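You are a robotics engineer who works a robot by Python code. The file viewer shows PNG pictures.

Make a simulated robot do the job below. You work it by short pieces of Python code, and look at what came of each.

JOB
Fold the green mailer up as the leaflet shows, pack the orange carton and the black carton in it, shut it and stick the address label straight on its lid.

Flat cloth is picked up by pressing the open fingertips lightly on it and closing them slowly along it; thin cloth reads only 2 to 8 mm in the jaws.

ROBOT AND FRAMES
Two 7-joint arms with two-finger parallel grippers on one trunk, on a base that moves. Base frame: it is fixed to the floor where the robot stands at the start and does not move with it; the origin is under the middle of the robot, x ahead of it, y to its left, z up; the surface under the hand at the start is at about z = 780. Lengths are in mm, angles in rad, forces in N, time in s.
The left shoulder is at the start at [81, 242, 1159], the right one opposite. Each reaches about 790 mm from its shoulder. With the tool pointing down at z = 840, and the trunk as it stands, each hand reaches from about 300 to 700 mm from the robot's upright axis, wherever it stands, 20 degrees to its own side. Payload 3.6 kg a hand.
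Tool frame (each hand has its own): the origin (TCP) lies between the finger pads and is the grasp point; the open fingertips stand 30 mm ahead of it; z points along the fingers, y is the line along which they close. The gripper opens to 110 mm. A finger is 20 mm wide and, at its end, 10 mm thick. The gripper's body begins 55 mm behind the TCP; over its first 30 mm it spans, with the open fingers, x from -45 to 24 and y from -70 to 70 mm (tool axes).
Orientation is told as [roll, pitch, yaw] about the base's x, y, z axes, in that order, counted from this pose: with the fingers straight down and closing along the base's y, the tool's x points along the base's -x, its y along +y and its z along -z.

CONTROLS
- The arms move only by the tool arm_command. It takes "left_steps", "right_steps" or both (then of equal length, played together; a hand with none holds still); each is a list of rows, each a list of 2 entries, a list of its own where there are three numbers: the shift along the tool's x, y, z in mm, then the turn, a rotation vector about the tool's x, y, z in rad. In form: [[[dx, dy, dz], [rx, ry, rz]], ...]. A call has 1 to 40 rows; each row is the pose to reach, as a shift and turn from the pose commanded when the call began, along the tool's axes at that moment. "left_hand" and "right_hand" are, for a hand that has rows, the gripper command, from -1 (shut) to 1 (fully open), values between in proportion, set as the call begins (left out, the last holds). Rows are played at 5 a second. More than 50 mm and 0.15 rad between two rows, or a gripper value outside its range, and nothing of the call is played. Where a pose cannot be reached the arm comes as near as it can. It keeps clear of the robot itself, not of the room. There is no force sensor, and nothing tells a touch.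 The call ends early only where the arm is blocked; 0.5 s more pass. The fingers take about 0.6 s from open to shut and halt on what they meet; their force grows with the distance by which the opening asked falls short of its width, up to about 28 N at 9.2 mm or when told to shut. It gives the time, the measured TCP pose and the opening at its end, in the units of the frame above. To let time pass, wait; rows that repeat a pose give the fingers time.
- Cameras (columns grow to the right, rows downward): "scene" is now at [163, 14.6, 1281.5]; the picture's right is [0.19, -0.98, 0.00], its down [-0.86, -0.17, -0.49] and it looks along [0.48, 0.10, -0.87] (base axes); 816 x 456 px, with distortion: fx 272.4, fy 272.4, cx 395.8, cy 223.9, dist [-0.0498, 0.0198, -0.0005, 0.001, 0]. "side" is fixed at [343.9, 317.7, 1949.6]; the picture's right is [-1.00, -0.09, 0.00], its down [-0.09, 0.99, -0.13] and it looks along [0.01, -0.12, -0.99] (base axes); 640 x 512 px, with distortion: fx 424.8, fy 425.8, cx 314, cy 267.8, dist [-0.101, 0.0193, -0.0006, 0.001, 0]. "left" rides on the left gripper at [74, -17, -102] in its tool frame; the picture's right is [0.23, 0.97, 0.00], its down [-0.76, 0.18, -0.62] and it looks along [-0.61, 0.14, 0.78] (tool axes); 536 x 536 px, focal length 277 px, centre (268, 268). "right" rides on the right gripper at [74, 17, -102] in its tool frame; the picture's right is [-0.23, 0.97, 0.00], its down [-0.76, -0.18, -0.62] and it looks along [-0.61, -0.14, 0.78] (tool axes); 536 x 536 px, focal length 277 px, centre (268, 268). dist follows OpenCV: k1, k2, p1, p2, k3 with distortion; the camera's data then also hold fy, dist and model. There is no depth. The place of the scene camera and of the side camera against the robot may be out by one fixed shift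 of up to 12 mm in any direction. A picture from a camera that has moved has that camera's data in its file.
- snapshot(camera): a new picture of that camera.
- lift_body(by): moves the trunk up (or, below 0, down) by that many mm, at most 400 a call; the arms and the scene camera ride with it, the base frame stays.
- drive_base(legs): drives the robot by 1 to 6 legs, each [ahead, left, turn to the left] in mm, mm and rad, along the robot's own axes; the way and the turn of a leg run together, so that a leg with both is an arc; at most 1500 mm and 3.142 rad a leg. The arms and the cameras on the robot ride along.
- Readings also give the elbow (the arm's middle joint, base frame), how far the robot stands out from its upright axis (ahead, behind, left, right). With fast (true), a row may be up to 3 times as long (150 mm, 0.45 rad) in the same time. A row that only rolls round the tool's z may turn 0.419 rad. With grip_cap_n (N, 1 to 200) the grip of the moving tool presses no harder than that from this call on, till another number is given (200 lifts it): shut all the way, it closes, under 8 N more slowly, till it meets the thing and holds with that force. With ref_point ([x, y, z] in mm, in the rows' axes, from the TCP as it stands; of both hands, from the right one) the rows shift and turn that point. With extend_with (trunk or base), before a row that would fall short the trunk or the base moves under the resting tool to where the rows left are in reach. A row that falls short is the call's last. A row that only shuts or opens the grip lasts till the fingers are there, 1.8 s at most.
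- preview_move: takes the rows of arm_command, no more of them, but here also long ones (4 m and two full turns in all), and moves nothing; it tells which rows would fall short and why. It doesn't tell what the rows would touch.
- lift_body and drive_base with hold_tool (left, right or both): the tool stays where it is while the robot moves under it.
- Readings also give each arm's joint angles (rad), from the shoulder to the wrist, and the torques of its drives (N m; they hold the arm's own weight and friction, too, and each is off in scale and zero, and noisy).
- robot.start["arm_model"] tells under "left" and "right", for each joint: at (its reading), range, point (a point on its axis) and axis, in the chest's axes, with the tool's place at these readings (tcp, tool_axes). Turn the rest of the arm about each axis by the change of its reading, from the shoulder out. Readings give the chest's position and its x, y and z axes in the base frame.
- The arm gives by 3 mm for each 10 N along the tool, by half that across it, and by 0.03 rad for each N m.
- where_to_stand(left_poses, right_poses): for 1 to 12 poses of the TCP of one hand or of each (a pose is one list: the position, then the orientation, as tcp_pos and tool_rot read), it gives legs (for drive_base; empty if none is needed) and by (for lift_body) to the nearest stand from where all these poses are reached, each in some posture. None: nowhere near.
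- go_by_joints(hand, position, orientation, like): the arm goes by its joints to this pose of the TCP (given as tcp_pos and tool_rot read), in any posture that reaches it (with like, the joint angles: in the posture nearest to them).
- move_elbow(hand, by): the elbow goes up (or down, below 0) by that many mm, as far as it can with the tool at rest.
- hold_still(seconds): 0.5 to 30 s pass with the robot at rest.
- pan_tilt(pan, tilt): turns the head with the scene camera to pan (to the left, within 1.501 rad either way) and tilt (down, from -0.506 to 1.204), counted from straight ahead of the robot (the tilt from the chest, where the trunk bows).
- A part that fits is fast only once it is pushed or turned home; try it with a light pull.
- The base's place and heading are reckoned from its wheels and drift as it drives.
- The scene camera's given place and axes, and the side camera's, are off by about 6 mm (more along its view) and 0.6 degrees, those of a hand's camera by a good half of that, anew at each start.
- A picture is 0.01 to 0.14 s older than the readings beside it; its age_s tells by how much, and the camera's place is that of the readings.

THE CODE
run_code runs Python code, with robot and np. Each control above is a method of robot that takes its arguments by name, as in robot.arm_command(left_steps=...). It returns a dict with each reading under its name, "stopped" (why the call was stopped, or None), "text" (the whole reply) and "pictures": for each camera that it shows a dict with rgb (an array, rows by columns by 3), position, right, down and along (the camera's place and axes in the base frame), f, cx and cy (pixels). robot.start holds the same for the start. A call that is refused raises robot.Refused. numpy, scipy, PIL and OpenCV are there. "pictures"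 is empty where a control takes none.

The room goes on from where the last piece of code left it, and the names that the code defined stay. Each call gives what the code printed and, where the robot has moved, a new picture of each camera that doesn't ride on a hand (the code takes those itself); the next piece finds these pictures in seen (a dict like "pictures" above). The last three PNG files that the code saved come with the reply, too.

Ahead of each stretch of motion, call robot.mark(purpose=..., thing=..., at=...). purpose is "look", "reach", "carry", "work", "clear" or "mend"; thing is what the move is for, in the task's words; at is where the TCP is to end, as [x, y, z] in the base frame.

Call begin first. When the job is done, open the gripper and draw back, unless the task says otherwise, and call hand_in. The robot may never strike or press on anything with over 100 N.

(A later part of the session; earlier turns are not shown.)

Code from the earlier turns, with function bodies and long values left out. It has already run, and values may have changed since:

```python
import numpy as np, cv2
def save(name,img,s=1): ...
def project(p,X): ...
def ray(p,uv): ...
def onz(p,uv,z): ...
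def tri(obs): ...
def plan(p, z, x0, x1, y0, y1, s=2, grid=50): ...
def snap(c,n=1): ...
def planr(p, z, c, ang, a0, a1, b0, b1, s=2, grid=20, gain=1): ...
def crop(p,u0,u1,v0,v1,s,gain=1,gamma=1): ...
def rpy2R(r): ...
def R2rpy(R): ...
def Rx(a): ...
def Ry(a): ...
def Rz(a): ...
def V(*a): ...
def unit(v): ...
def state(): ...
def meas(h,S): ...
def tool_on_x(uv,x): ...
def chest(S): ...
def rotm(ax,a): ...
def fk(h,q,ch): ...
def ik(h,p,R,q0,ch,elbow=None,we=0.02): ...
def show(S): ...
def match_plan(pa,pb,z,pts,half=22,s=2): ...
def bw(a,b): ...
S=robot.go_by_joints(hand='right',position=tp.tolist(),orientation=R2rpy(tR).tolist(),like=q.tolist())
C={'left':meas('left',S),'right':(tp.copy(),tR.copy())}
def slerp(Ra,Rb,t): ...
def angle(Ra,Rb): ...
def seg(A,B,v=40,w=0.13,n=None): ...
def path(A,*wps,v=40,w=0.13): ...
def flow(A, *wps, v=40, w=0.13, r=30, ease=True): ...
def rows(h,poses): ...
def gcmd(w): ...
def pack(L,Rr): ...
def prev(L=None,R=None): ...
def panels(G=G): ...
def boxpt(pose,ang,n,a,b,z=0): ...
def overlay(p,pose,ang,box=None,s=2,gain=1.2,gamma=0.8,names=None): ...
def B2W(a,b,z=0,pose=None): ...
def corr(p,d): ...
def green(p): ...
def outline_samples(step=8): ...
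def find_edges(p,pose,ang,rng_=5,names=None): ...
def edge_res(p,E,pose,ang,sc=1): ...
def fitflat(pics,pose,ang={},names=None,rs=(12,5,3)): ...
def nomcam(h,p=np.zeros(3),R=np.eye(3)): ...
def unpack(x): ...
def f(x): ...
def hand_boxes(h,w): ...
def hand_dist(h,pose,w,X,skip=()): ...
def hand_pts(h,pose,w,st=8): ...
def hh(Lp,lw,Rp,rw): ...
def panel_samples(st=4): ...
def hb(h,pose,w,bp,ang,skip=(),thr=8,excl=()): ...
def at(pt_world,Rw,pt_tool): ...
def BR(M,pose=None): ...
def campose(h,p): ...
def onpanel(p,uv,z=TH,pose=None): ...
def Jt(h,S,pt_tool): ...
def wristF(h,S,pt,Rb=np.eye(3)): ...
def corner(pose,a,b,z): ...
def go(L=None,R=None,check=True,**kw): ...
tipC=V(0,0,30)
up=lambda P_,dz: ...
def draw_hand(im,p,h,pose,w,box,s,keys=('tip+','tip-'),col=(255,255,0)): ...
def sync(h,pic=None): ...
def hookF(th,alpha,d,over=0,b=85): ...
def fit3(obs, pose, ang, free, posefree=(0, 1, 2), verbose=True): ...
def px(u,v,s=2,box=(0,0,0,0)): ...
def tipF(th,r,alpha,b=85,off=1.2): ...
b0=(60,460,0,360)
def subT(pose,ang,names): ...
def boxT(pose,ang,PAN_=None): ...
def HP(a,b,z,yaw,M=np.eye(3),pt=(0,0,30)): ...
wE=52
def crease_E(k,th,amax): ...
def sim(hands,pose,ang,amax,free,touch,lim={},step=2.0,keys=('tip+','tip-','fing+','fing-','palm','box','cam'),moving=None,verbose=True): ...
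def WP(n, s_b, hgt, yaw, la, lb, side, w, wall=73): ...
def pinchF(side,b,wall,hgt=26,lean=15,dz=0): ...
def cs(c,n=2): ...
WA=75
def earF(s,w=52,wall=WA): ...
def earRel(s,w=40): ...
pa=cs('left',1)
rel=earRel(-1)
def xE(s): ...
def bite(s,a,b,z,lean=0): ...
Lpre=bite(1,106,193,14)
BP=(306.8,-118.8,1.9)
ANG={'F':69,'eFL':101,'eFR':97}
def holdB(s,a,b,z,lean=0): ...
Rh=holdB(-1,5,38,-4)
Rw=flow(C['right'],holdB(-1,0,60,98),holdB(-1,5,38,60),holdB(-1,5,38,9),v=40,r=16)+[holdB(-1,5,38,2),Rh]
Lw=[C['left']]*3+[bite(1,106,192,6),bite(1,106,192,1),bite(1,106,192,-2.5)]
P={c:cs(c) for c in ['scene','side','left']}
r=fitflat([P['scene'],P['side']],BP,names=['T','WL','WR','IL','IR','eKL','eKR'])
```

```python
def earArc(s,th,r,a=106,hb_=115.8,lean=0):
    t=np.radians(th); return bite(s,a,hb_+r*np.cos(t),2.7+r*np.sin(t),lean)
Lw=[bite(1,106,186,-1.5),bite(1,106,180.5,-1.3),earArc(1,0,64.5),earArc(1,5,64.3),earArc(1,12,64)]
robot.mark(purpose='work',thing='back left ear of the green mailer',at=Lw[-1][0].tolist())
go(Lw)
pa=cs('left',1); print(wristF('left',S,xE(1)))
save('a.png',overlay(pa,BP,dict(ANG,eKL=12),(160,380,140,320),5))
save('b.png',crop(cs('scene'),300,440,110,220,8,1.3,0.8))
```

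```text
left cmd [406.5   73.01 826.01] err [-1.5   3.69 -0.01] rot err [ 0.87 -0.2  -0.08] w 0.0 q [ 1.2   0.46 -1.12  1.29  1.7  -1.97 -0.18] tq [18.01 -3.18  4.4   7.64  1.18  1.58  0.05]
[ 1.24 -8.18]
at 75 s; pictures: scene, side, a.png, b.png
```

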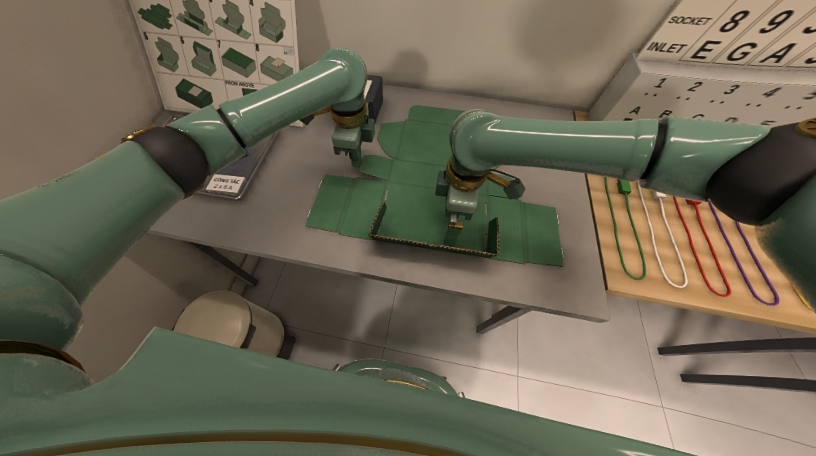

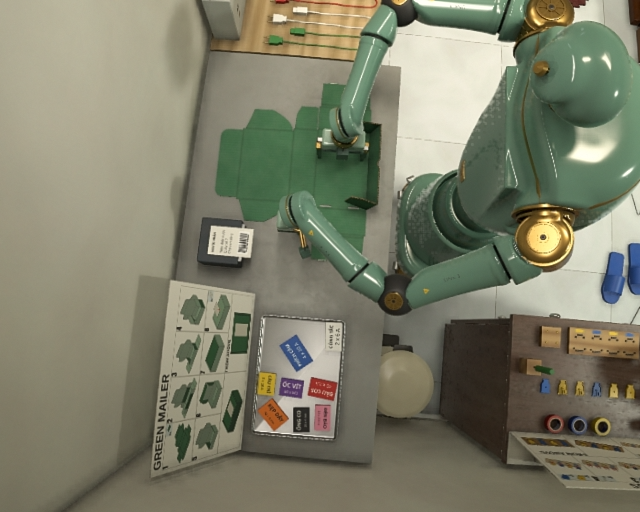

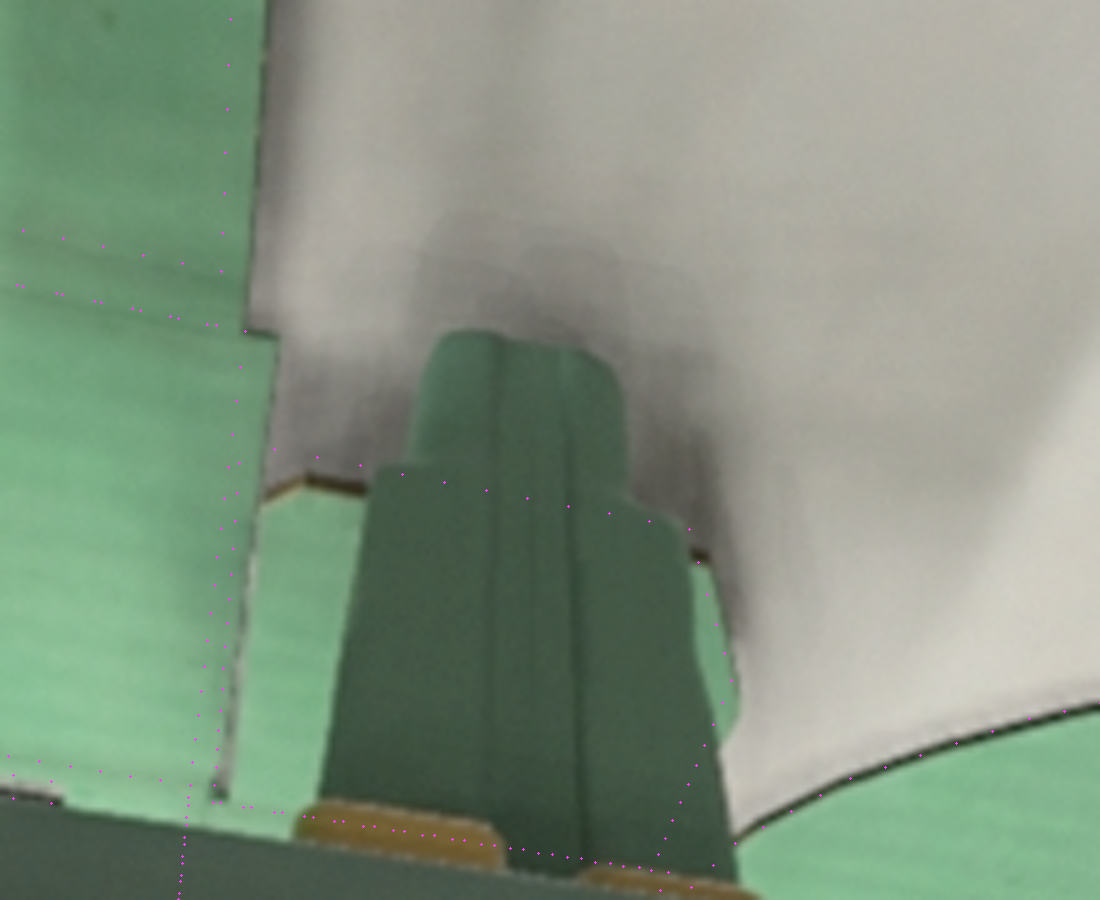

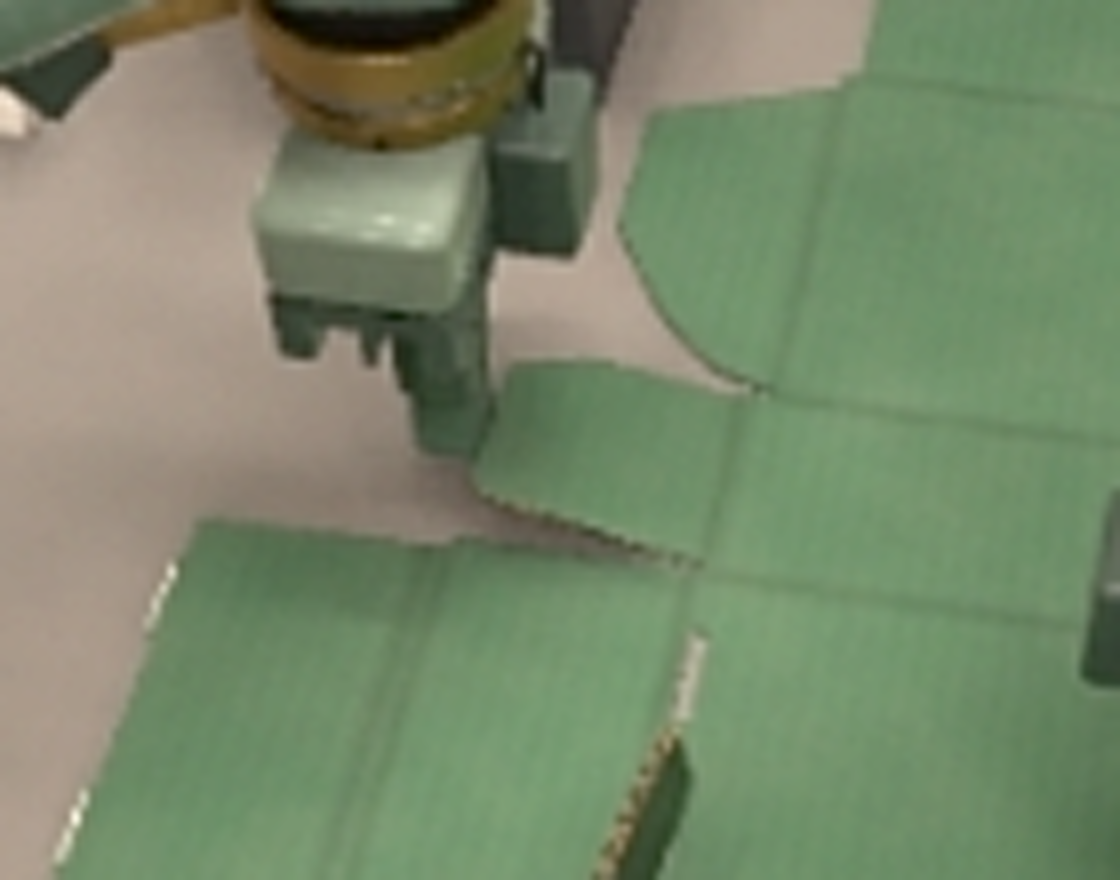

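```python
BP=(307.5,-120,1.7)
def earOver(s,th,r=50,a=106,lean=0):
    t=np.radians(th); return bite(s,a,115.8+r*np.cos(t)+2.7*np.sin(t),2.7+r*np.sin(t)-2.7*np.cos(t),lean)
def rollEar(s,th0=12,top=163):
    return [earArc(s,th,64.5) for th in [21,31,41,49] if th>th0]+[bite(s,106,148,52),bite(s,106,134,52.5)]+[earOver(s,th) for th in [90,112,132,148,158,top]]
Lw=rollEar(1)
print(hh(Lw[-1],0,C['right'],110))
robot.mark(purpose='work',thing='back left ear of the green mailer',at=Lw[-1][0].tolist())
go(Lw)
pa=cs('left',1); pb=cs('scene',1)
Lw=[earOver(1,140),earOver(1,110),earOver(1,80),earOver(1,62,56)]
robot.mark(purpose='clear',thing='back left ear of the green mailer',at=Lw[-1][0].tolist())
go(Lw)
P={c:cs(c) for c in ['scene','side','left']}
r=fitflat([P['scene'],P['side']],BP,names=['T','WL','WR','IL','IR','eKR']); print(r)
save('a.png',np.hstack([overlay(pa,BP,dict(ANG,eKL=163),(100,440,60,320),2.3),overlay(P['left'],BP,dict(ANG,eKL=90),(100,440,60,320),2.3)]))
save('b.png',overlay(P['scene'],BP,dict(ANG,eKL=90),(290,580,90,290),5))
```

```text
(46.7, 'wrist')
left cmd [411.12 -38.12 829.9 ] err [-1.42  0.22  1.  ] rot err [ 0.12 -0.23  0.01] w 0.0 q [ 1.27  0.18 -1.19  1.11  1.67 -1.96 -0.07] tq [18.86 -0.53  3.79  4.81  0.02 -0.06 -0.01]
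left cmd [408.87  37.55 860.88] err [-0.97 -0.85 -0.08] rot err [ 0.06 -0.23  0.01] w 0.0 q [ 1.28  0.4  -1.15  1.3   1.78 -2.05 -0.06] tq [18.66  0.19  4.05  3.82  0.01 -0.14 -0.01]
(array([ 307.06, -120.65,    1.49]), [82, 111], 0.303252866433001)
at 80 s; pictures: scene, side, a.png, b.png
```

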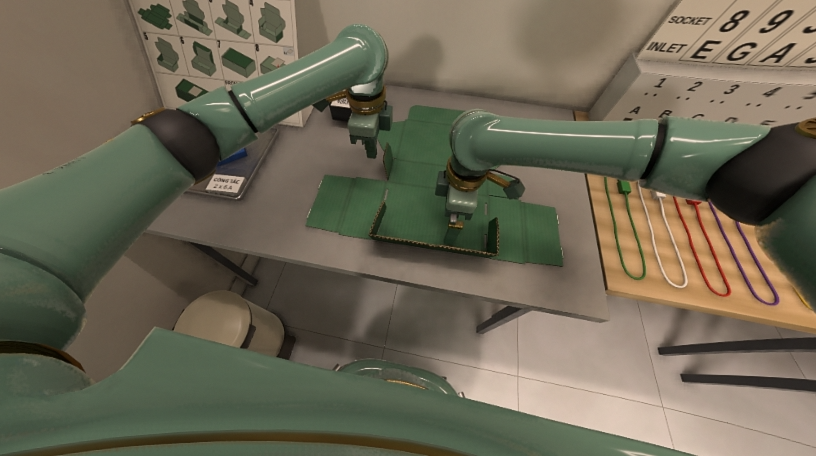

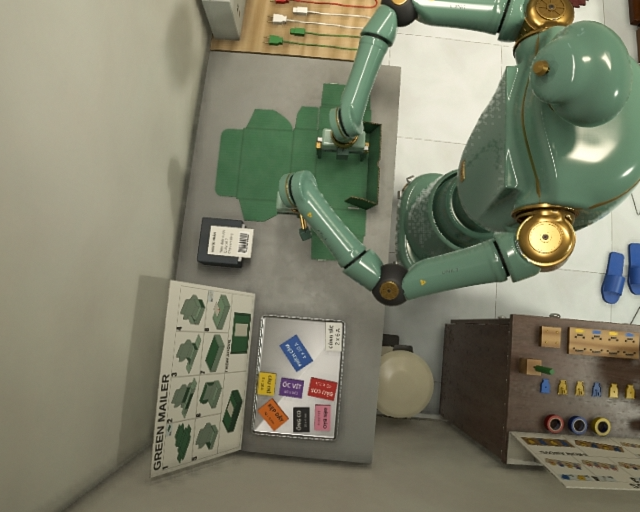

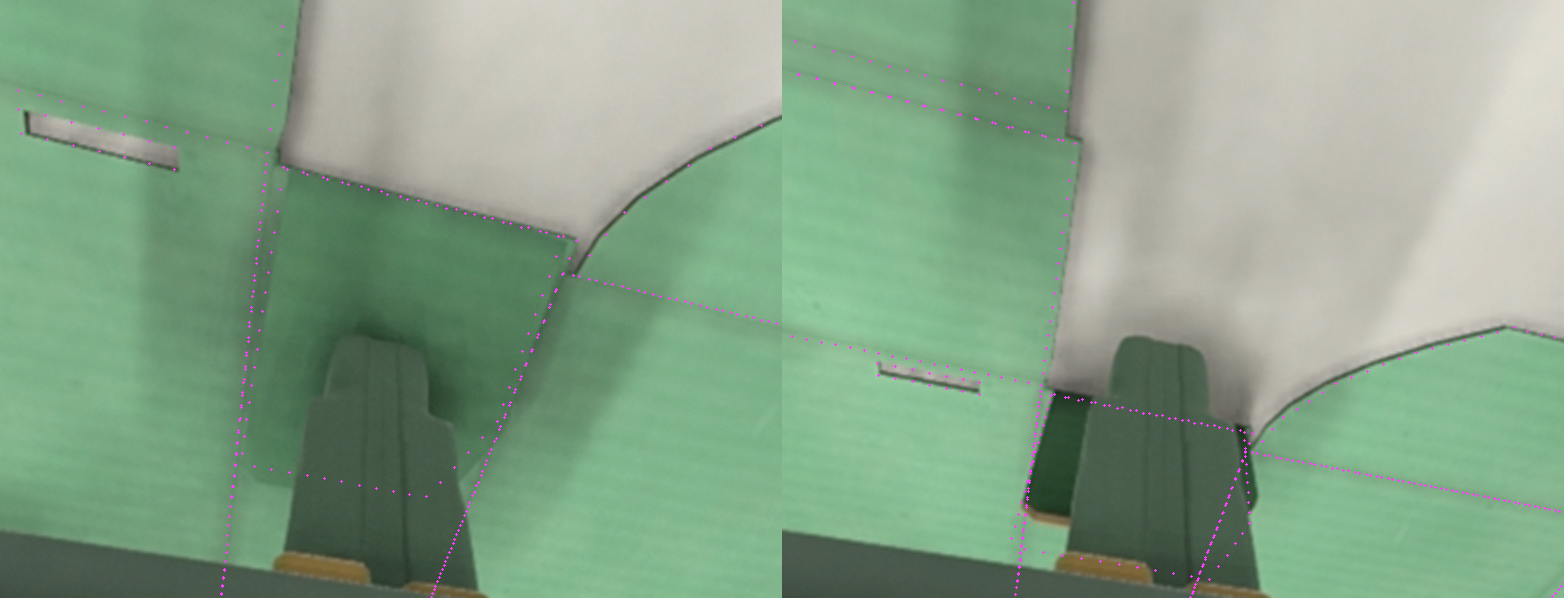

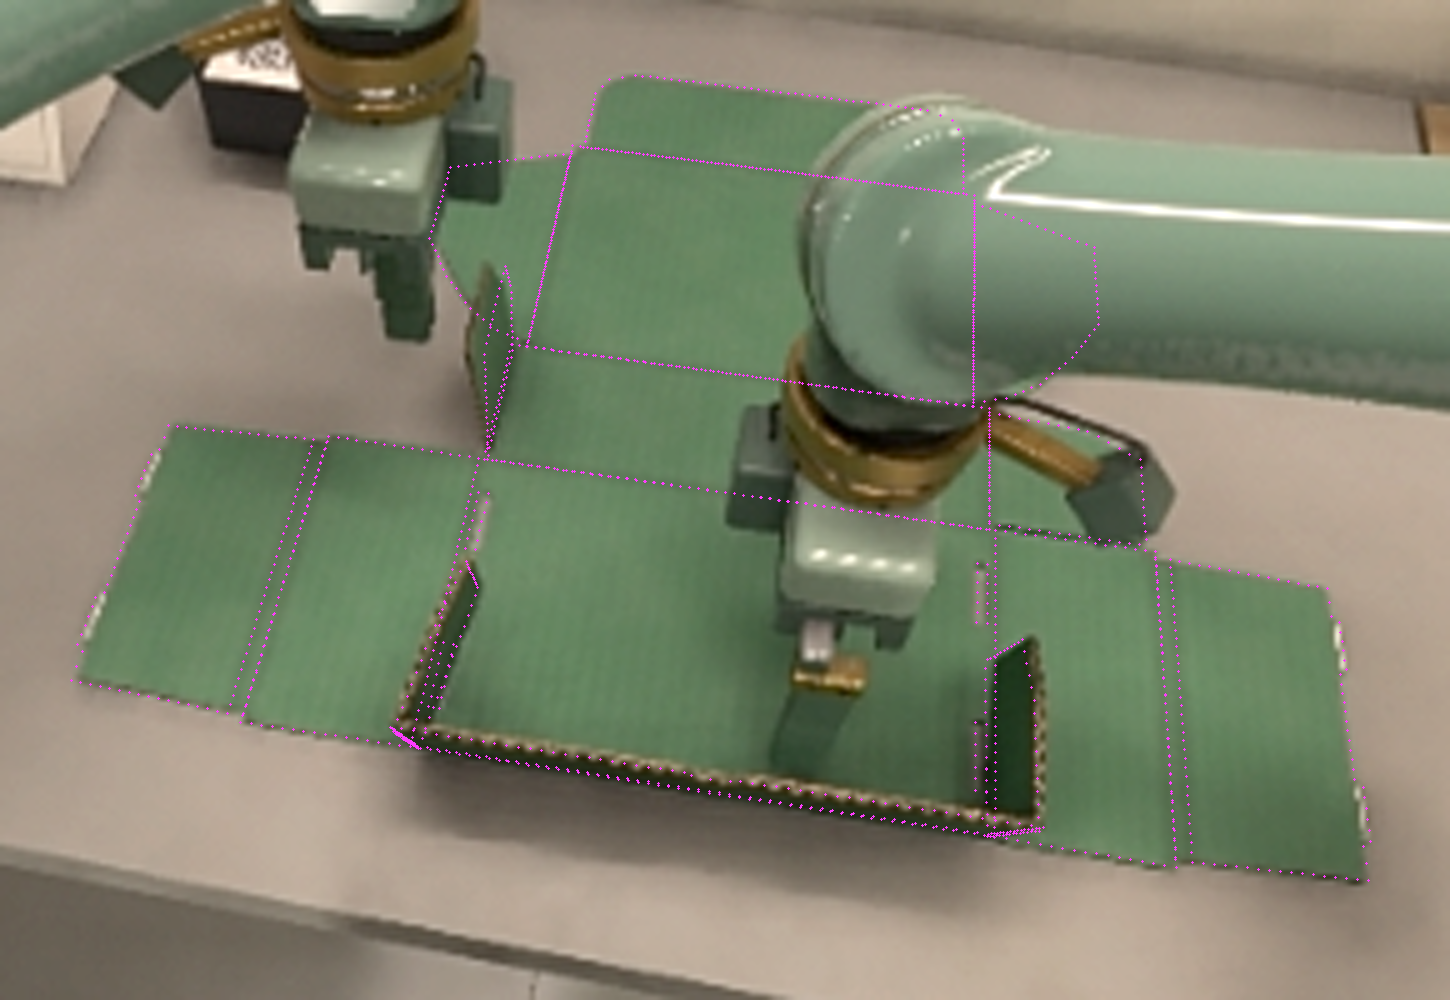

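```python
BP=(307.6,-120.6,1.5)
Lw=[earOver(1,th) for th in [90,118,144,162,171,172,172,172]]+[earOver(1,145),earOver(1,112),earOver(1,78,54)]
robot.mark(purpose='work',thing='back left ear of the green mailer',at=earOver(1,172)[0].tolist())
go(Lw)
ANG={'F':71,'eFL':99,'eFR':96,'eKL':92}
Lh=holdB(1,-8,-12,-3,20)
Lw=flow(C['left'],bite(1,85,140,105),holdB(1,5,55,102,12),holdB(1,-8,-6,50,20),holdB(1,-8,-12,12,20),v=40,r=20)+[holdB(1,-8,-12,4.5,20),Lh]
Rpre=bite(-1,106,192,12)
Rw=flow(C['right'],holdB(-1,8,38,60),holdB(-1,50,100,100),bite(-1,100,190,70),Rpre,v=44,r=24)
n=max(len(Lw),len(Rw)); Rw2=Rw+[Rw[-1]]*(n-len(Rw))
print([hh(a,90,b,110)[0] for a,b in zip(Lw,Rw2)])
print([hb('left',p,90,BP,ANG,thr=5,excl=['base']) for p in Lw],[hb('right',p,110,BP,ANG,thr=5,excl=['base']) for p in Rw[:5]])
robot.mark(purpose='reach',thing='back right ear of the green mailer',at=Rpre[0].tolist())
go(Lw[:2],Rw[:2])
go(Lw[2:],Rw[2:],lw=90,rw=0)
P={c:cs(c) for c in ['scene','side','right']}
r=fitflat([P['scene'],P['side']],BP,names=['T','WL','WR','IL','IR','eKR']); print(r)
save('a.png',overlay(P['right'],BP,ANG,(140,400,140,320),5))
save('b.png',overlay(P['scene'],BP,ANG,(290,580,90,290),5))
```

```text
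left cmd [409.91  21.8  864.96] err [ 0.59 -0.6   0.84] rot err [ 0.01 -0.34 -0.19] w 0.0 q [ 1.3   0.36 -1.15  1.27  1.79 -2.05 -0.05] tq [19.08  0.34  4.19  3.75  0.05 -0.15  0.01]
[99.6, 94.0, 101.3, 115.5, 129.5, 147.4, 146.5, 145.6, 145.6, 145.7]
[[], [], [], [], [], [], [], [], [], [('eFL', 'cam', 4.4)]] [[], [], [], [], []]
left cmd [370.57  10.44 914.15] err [ 0.83 -3.04  3.25] rot err [ 0.22 -0.34 -0.24] w 0.0 q [ 1.37  0.45 -1.19  1.54  1.98 -2.14  0.18] tq [17.76  0.33  4.65  2.86  0.    0.02  0.03]
right cmd [ 328.92 -175.58  881.3 ] err [-0.72  0.58 -1.  ] rot err [0.11 0.17 0.17] w 109.9 q [ 1.7   0.34 -1.8   1.6   2.   -1.59  0.14] tq [15.71 -1.24  7.19 -0.23 -0.08  0.03  0.06]
left cmd [ 299.65 -122.55  805.19] err [-0.55 -0.65  9.01] rot err [-0.05 -0.   -0.08] w 89.9 q [ 0.99  0.28 -1.11  1.61  1.53 -1.73  0.09] tq [ 9.24  1.    1.33  1.52 -0.35 -0.6   0.  ]
right cmd [ 418.85 -319.76  822.  ] err [-1.15  0.06 -1.6 ] rot err [ 0.16  0.41 -0.28] w 0.0 q [ 1.54  0.5  -1.74  1.21  1.94 -1.51 -0.43] tq [17.61 -0.81  6.54 -0.47  0.11 -0.15  0.02]
(array([ 306.79, -120.45,    1.59]), [100, 116], 0.22762196293835504)
at 87 s; pictures: scene, side, a.png, b.png
```

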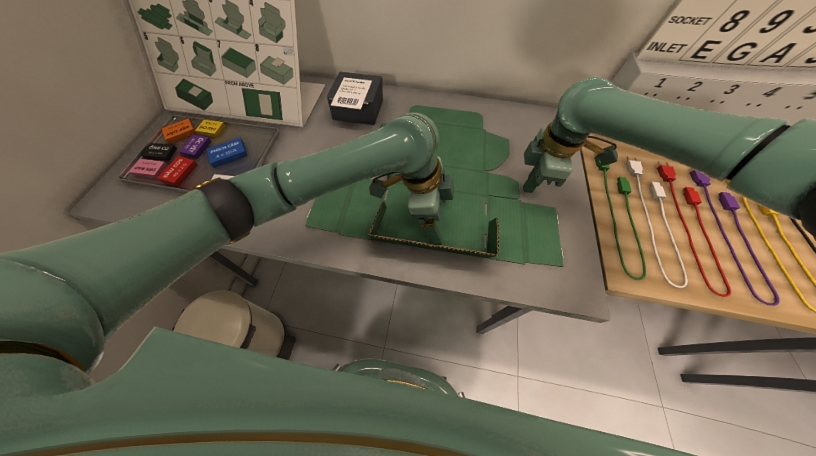

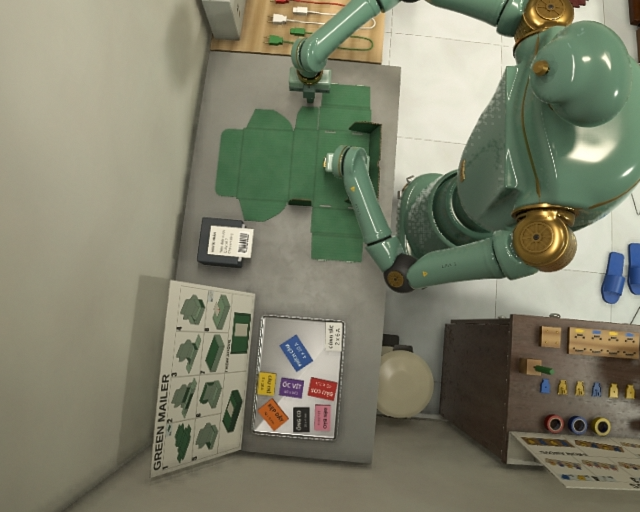

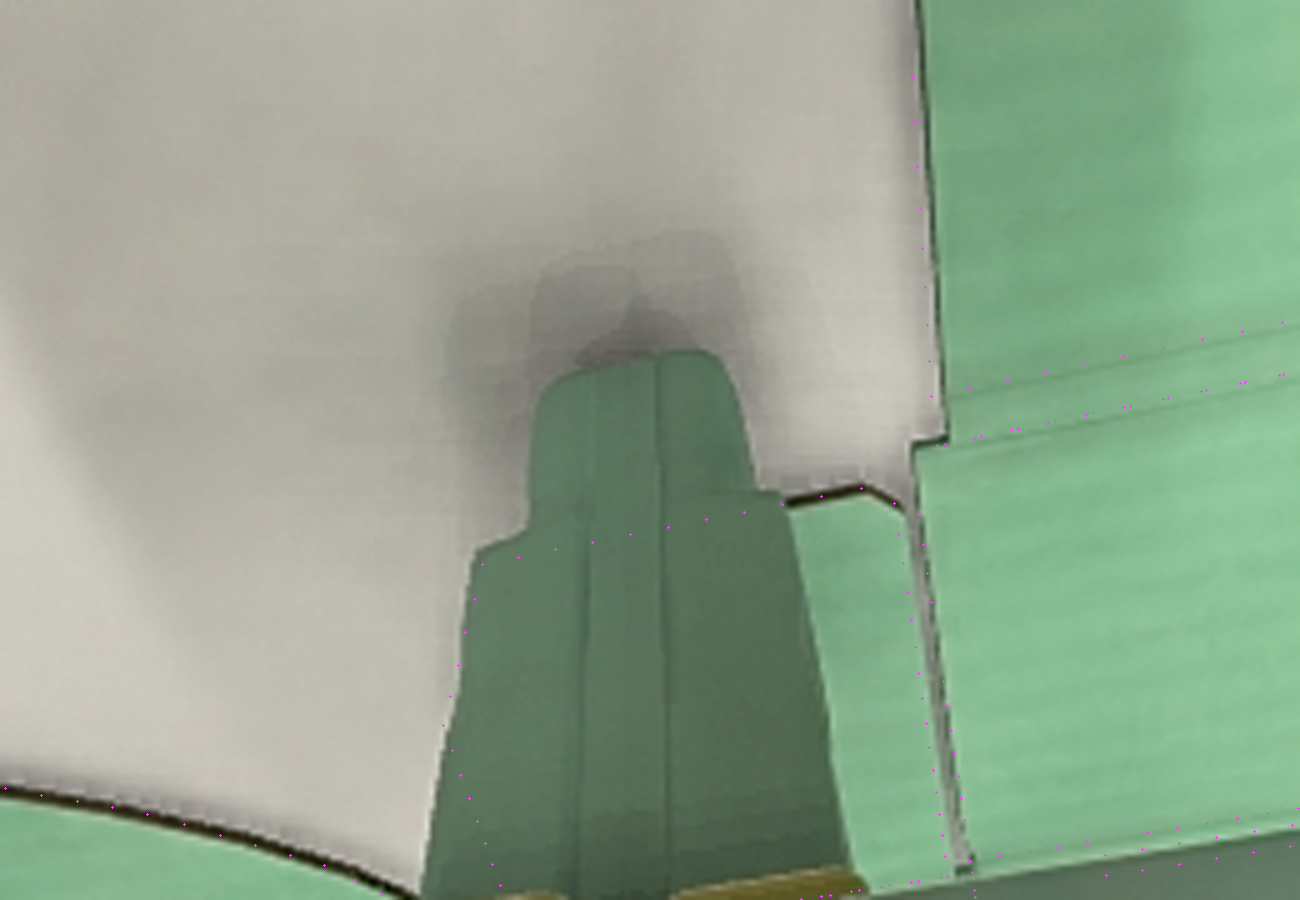

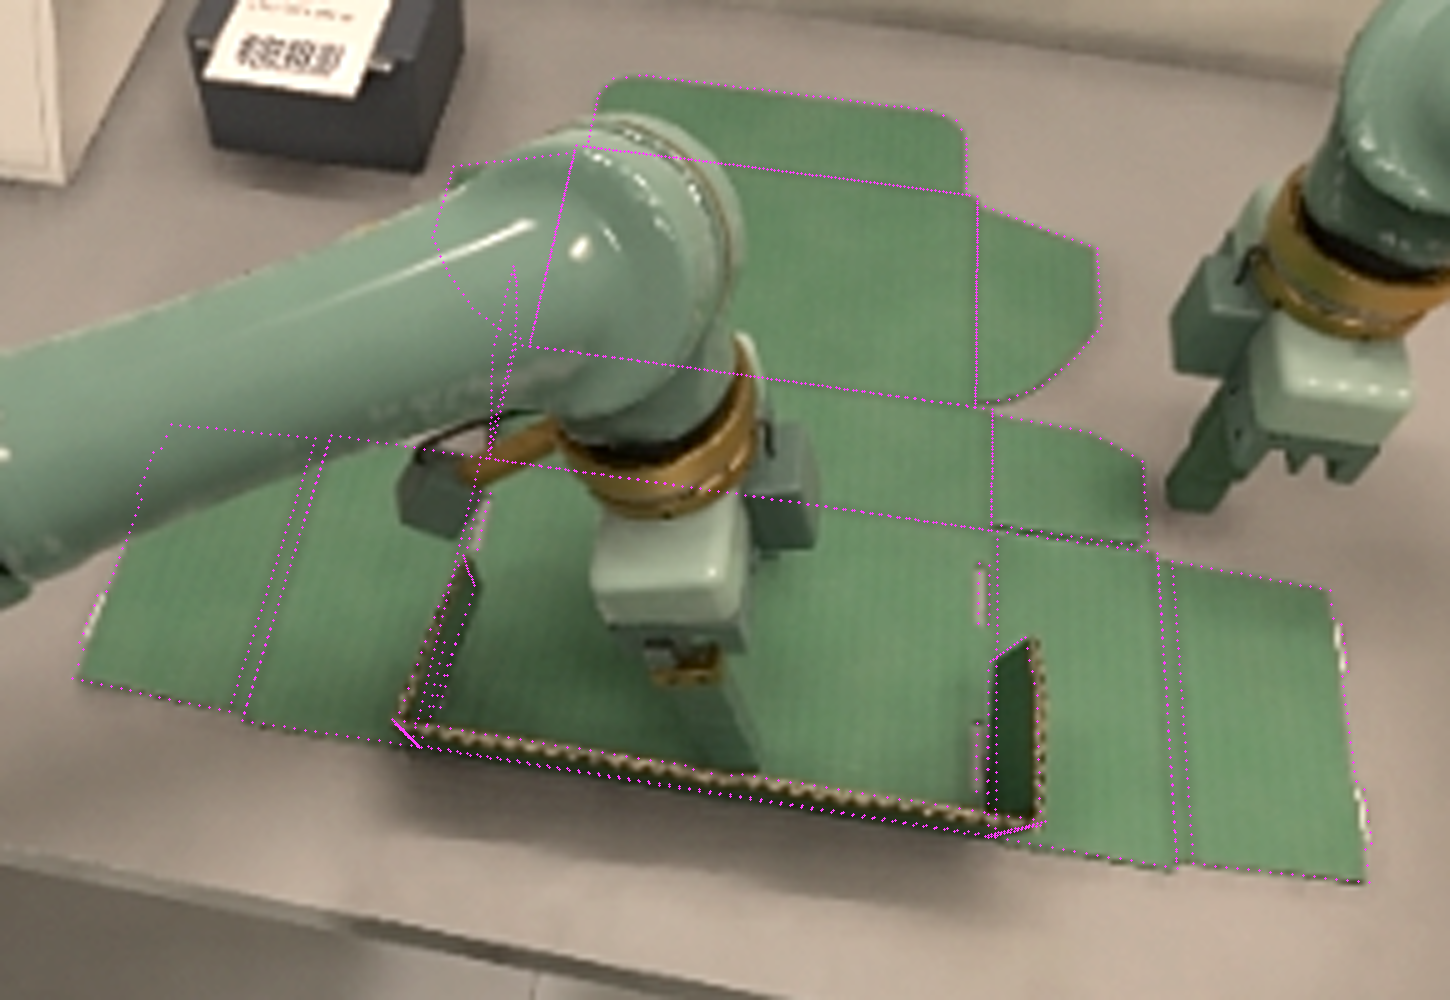

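```python
sync('right',P['right'])
BP=(307.2,-120.5,1.55)
robot.mark(purpose='work',thing='back right ear of the green mailer',at=earOver(-1,172)[0].tolist())
Rw=[bite(-1,106,191.5,3),bite(-1,106,190.5,-1.5),bite(-1,106,185,-1.0),bite(-1,106,180.8,-0.8),earArc(-1,0.4,64.8),earArc(-1,5,64.6),earArc(-1,12,64.5)]
go(R=Rw)
F=wristF('right',S,xE(-1)); print(F)
if F[1]>3:
    go(R=rollEar(-1,12,165)+[earOver(-1,171)]*4+[earOver(-1,145),earOver(-1,112),earOver(-1,78,54),bite(-1,106,138,80)])
P={c:cs(c) for c in ['scene','side','right']}
r=fitflat([P['scene'],P['side']],BP,names=['T','WL','WR','IL','IR']); print(r)
ANG['eKR']=90
save('a.png',overlay(P['right'],BP,ANG,(100,440,60,320),3.5))
save('b.png',overlay(P['scene'],BP,ANG,(290,580,90,290),5))
```

```text
sync right [-1.71 -0.49 -1.12] [ 0.2   0.3  -0.24]
right cmd [ 418.27 -306.45  826.11] err [ 0.53 -1.65  1.49] rot err [-0.73 -0.54  0.18] w 0.0 q [ 1.56  0.48 -1.74  1.22  1.93 -1.53 -0.39] tq [16.26 -4.24  7.6   2.35  1.46  1.09  0.06]
[-2.59  7.14]
right cmd [ 417.16 -265.58  890.  ] err [-0.06  0.88  0.3 ] rot err [-0.16 -0.46  0.35] w 0.0 q [ 1.68  0.43 -1.73  1.28  2.06 -1.64 -0.25] tq [18.01 -0.96  6.93 -0.73  0.09 -0.15 -0.01]
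(array([ 306.84, -119.03,    2.02]), [87, 104], 0.316573414916994)
at 93 s; pictures: scene, side, a.png, b.png
```

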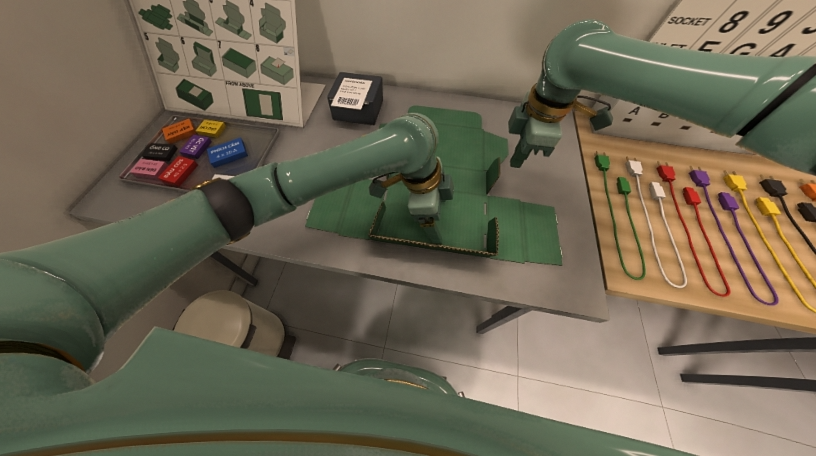

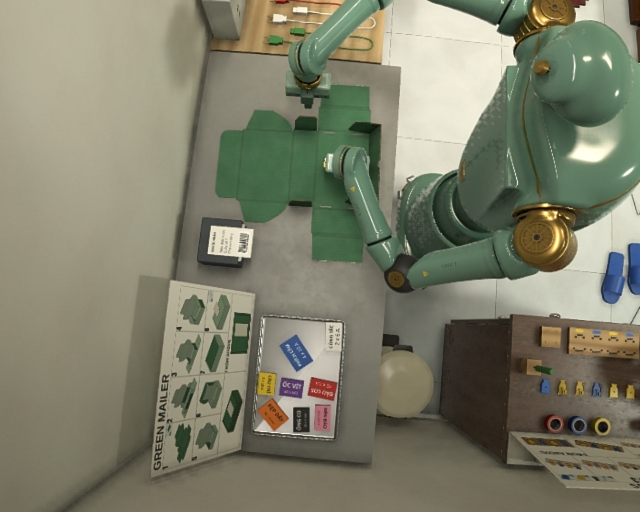

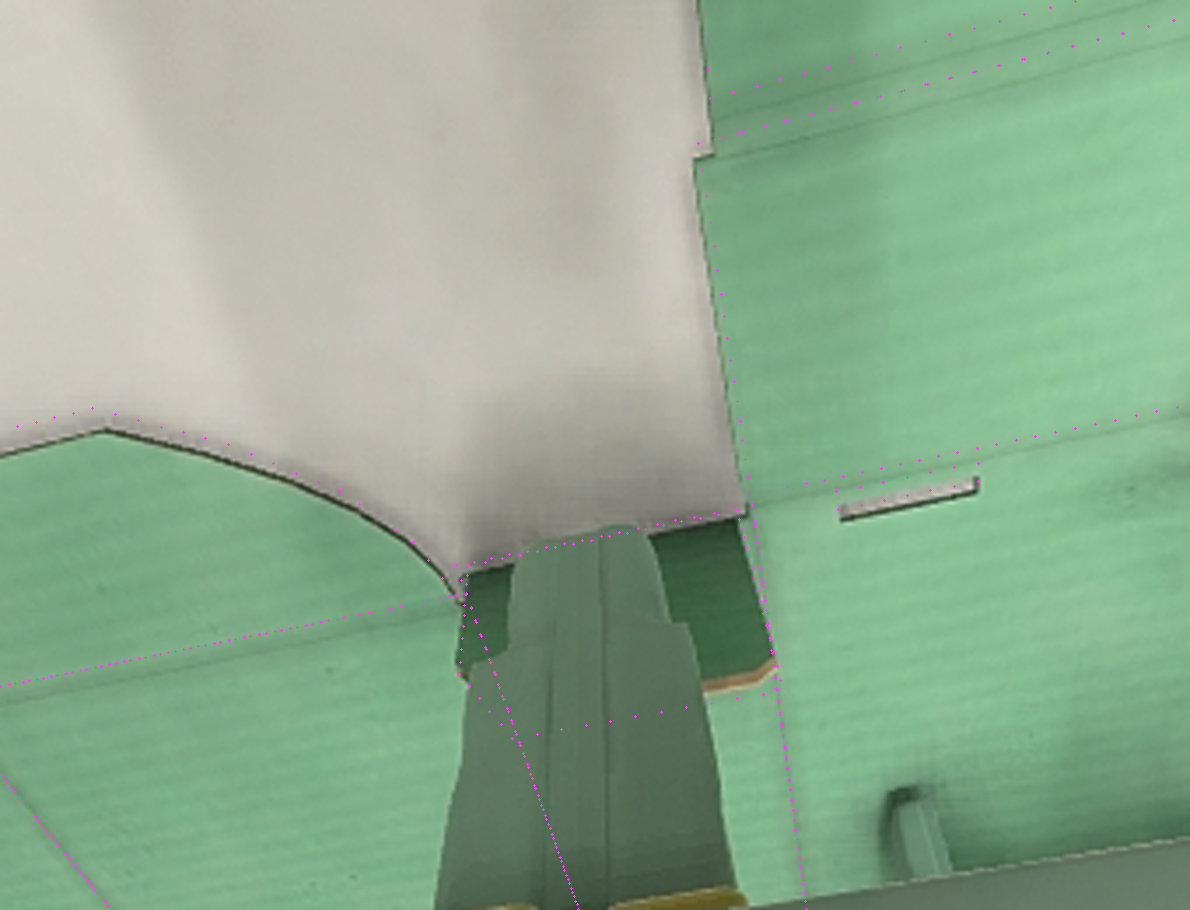

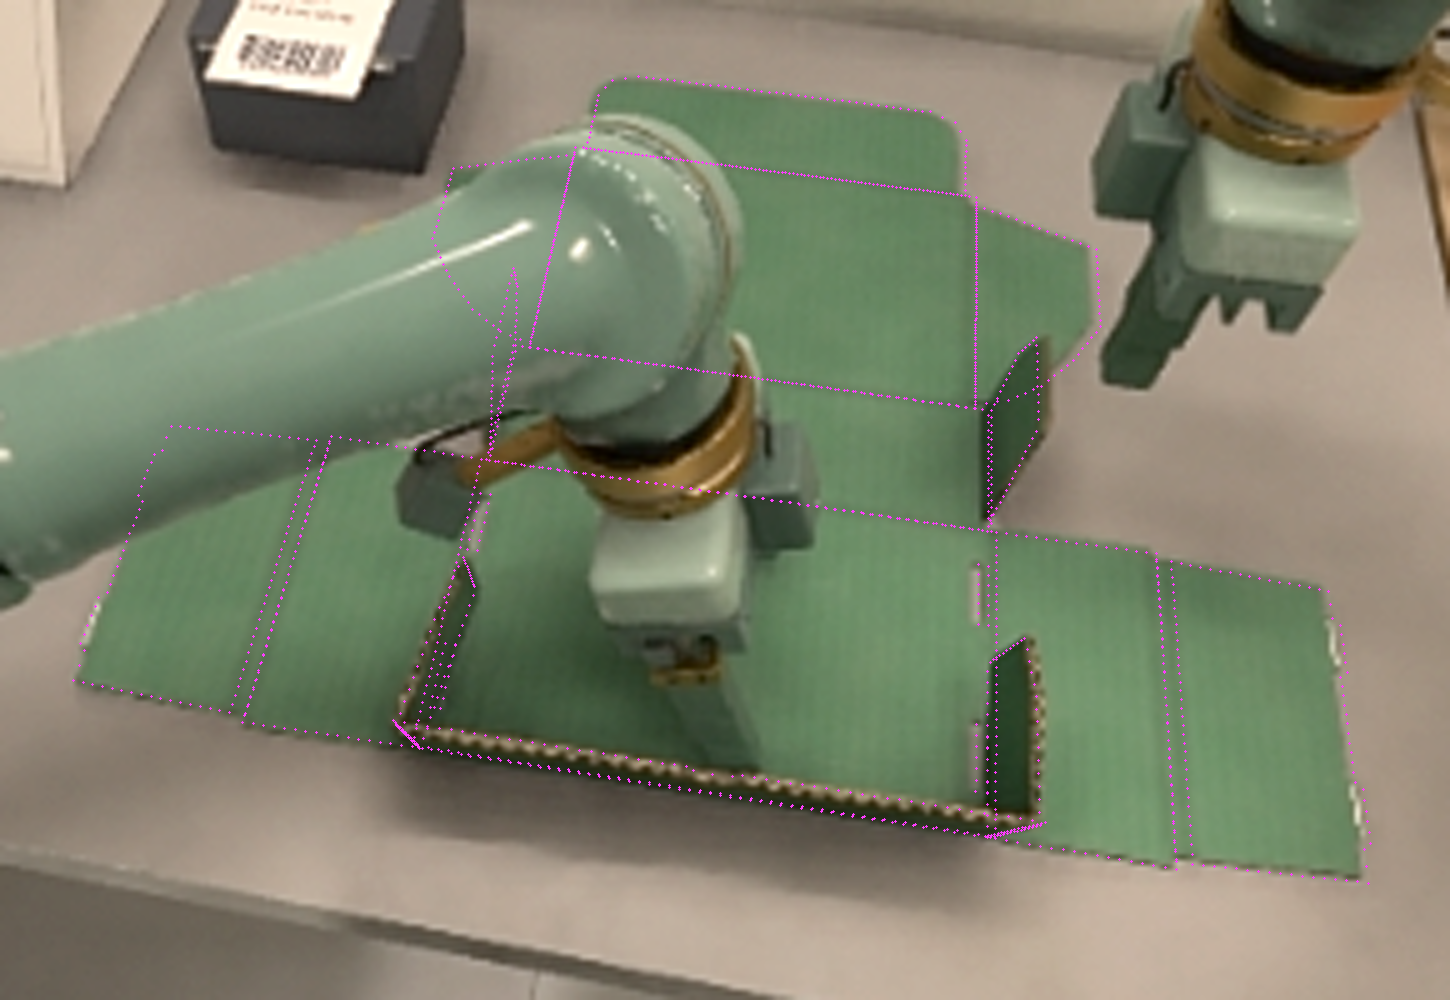

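```python
sync('right',P['right'])
BP=(307,-118.6,2.0); ANG={'F':71,'eFL':98,'eFR':95,'eKL':88,'eKR':85}
def earK(s,th,lean,u=42,v=48,b=117.4,ref=(0,0,17)):
    t=np.radians(th)
    return at(B2W(75.2+u*np.cos(t)-v*np.sin(t),s*b,2.7+u*np.sin(t)+v*np.cos(t)),BR(Ry(-lean)),ref)
g=earK(-1,0,-8,b=119)
Rw=flow(C['right'],earK(-1,0,-8,v=98,u=46,b=121),g,v=30,w=0.145,r=8)
raise_=[earK(-1,th,min(-8+th,14)) for th in [4,11,19,27,36,45,54,63,71,78,84,88]]
for th,p in zip([4,11,19,27,36,45,54,63,71,78,84,88],raise_): print(th,hb('right',p,3,BP,dict(ANG,K=th,eKR=90),thr=12,excl=['eKR']),hb('left',meas('left',S),90,BP,dict(ANG,K=th),thr=12,excl=['base','eFL','F']),hh(C['left'],90,p,3))
prev(R=Rw+raise_)
robot.mark(purpose='reach',thing='back wall of the green mailer',at=g[0].tolist())
go(R=Rw,rw=36)
pa=cs('right',1); save('a.png',overlay(pa,BP,ANG,(100,440,60,320),3.5,names=['eKR','K','base']))
```

```text
sync right [-0.49  0.74  0.95] [-0.16 -0.46  0.31]
4 [] [] (74.1, 'palm')
11 [] [] (67.0, 'palm')
19 [] [] (59.5, 'palm')
27 [] [] (51.6, 'palm')
36 [] [] (46.6, 'palm')
45 [] [] (42.9, 'palm')
54 [] [] (40.8, 'palm')
63 [] [] (40.0, 'palm')
71 [] [] (38.6, 'palm')
78 [] [] (37.4, 'palm')
84 [] [] (35.7, 'palm')
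88 [] [] (34.9, 'palm')
PREVIEW 0 26 every row is in reach
right cmd [ 430.65 -233.35  847.53] err [0.15 1.35 0.57] rot err [ 0.16  0.26 -0.19] w 36.0 q [ 1.66  0.15 -1.95  0.83  2.35 -1.61  1.08] tq [18.65 -0.82  5.05 -2.16  0.03 -0.02  0.01]
at 96 s; pictures: scene, side, a.png
```

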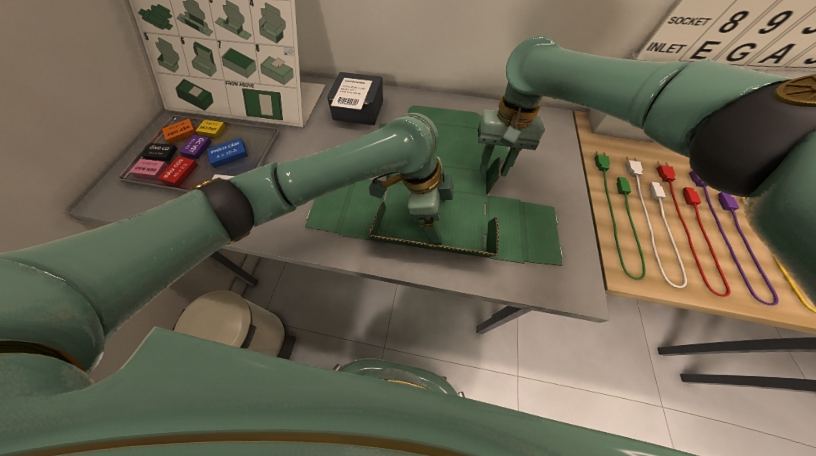

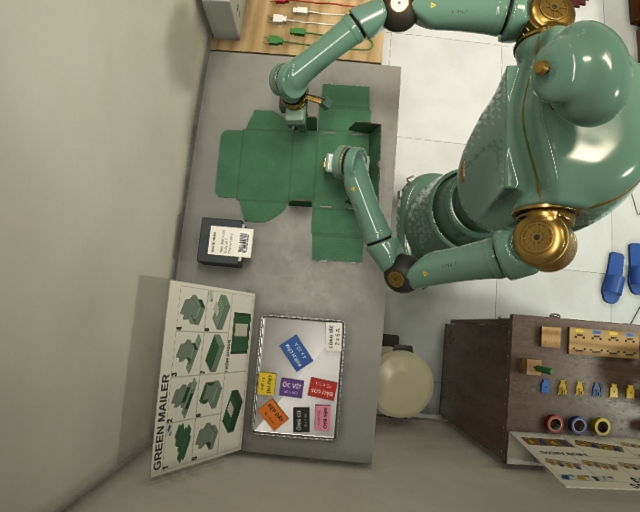

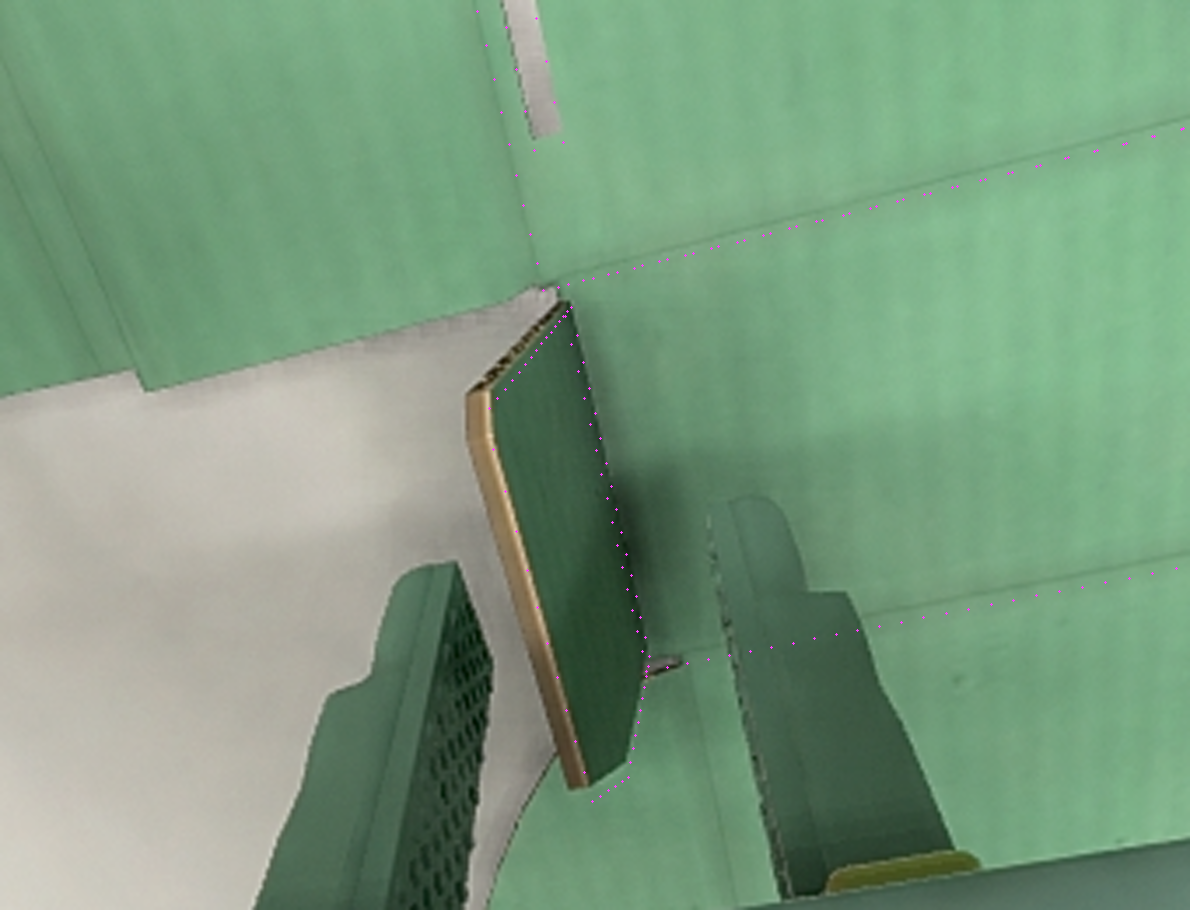

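```python
sync('right',pa)
go(R=[earK(-1,0,-8)],rw=0,grip_cap_n=15)
robot.mark(purpose='work',thing='back wall of the green mailer',at=raise_[-1][0].tolist())
go(R=raise_[:6])
P={c:cs(c) for c in ['scene','side','right']}
save('a.png',overlay(P['right'],BP,dict(ANG,K=45,eKR=90),(100,440,60,320),3.5,names=['eKR','K','base']))
save('b.png',overlay(P['scene'],BP,dict(ANG,K=45,eKR=90),(290,600,20,290),4))
```

```text
sync right [-0.52  1.14 -0.24] [ 0.11  0.27 -0.14]
right cmd [ 430.59 -231.76  847.53] err [0.31 0.06 0.97] rot err [ 0.11  0.03 -0.18] w 5.9 q [ 1.67  0.15 -1.95  0.84  2.34 -1.61  1.08] tq [19.29 -0.43  4.84 -1.73  0.03  0.    0.06]
right cmd [ 377.9  -233.6   862.83] err [ 3.9  -2.5   0.37] rot err [-0.04 -0.67 -0.58] w 3.0 q [ 1.9   0.4  -2.15  1.65  1.71 -1.12  1.61] tq [13.95 -2.76  6.43  2.05  1.32  0.33 -0.25]
at 99 s; pictures: scene, side, a.png, b.png
```

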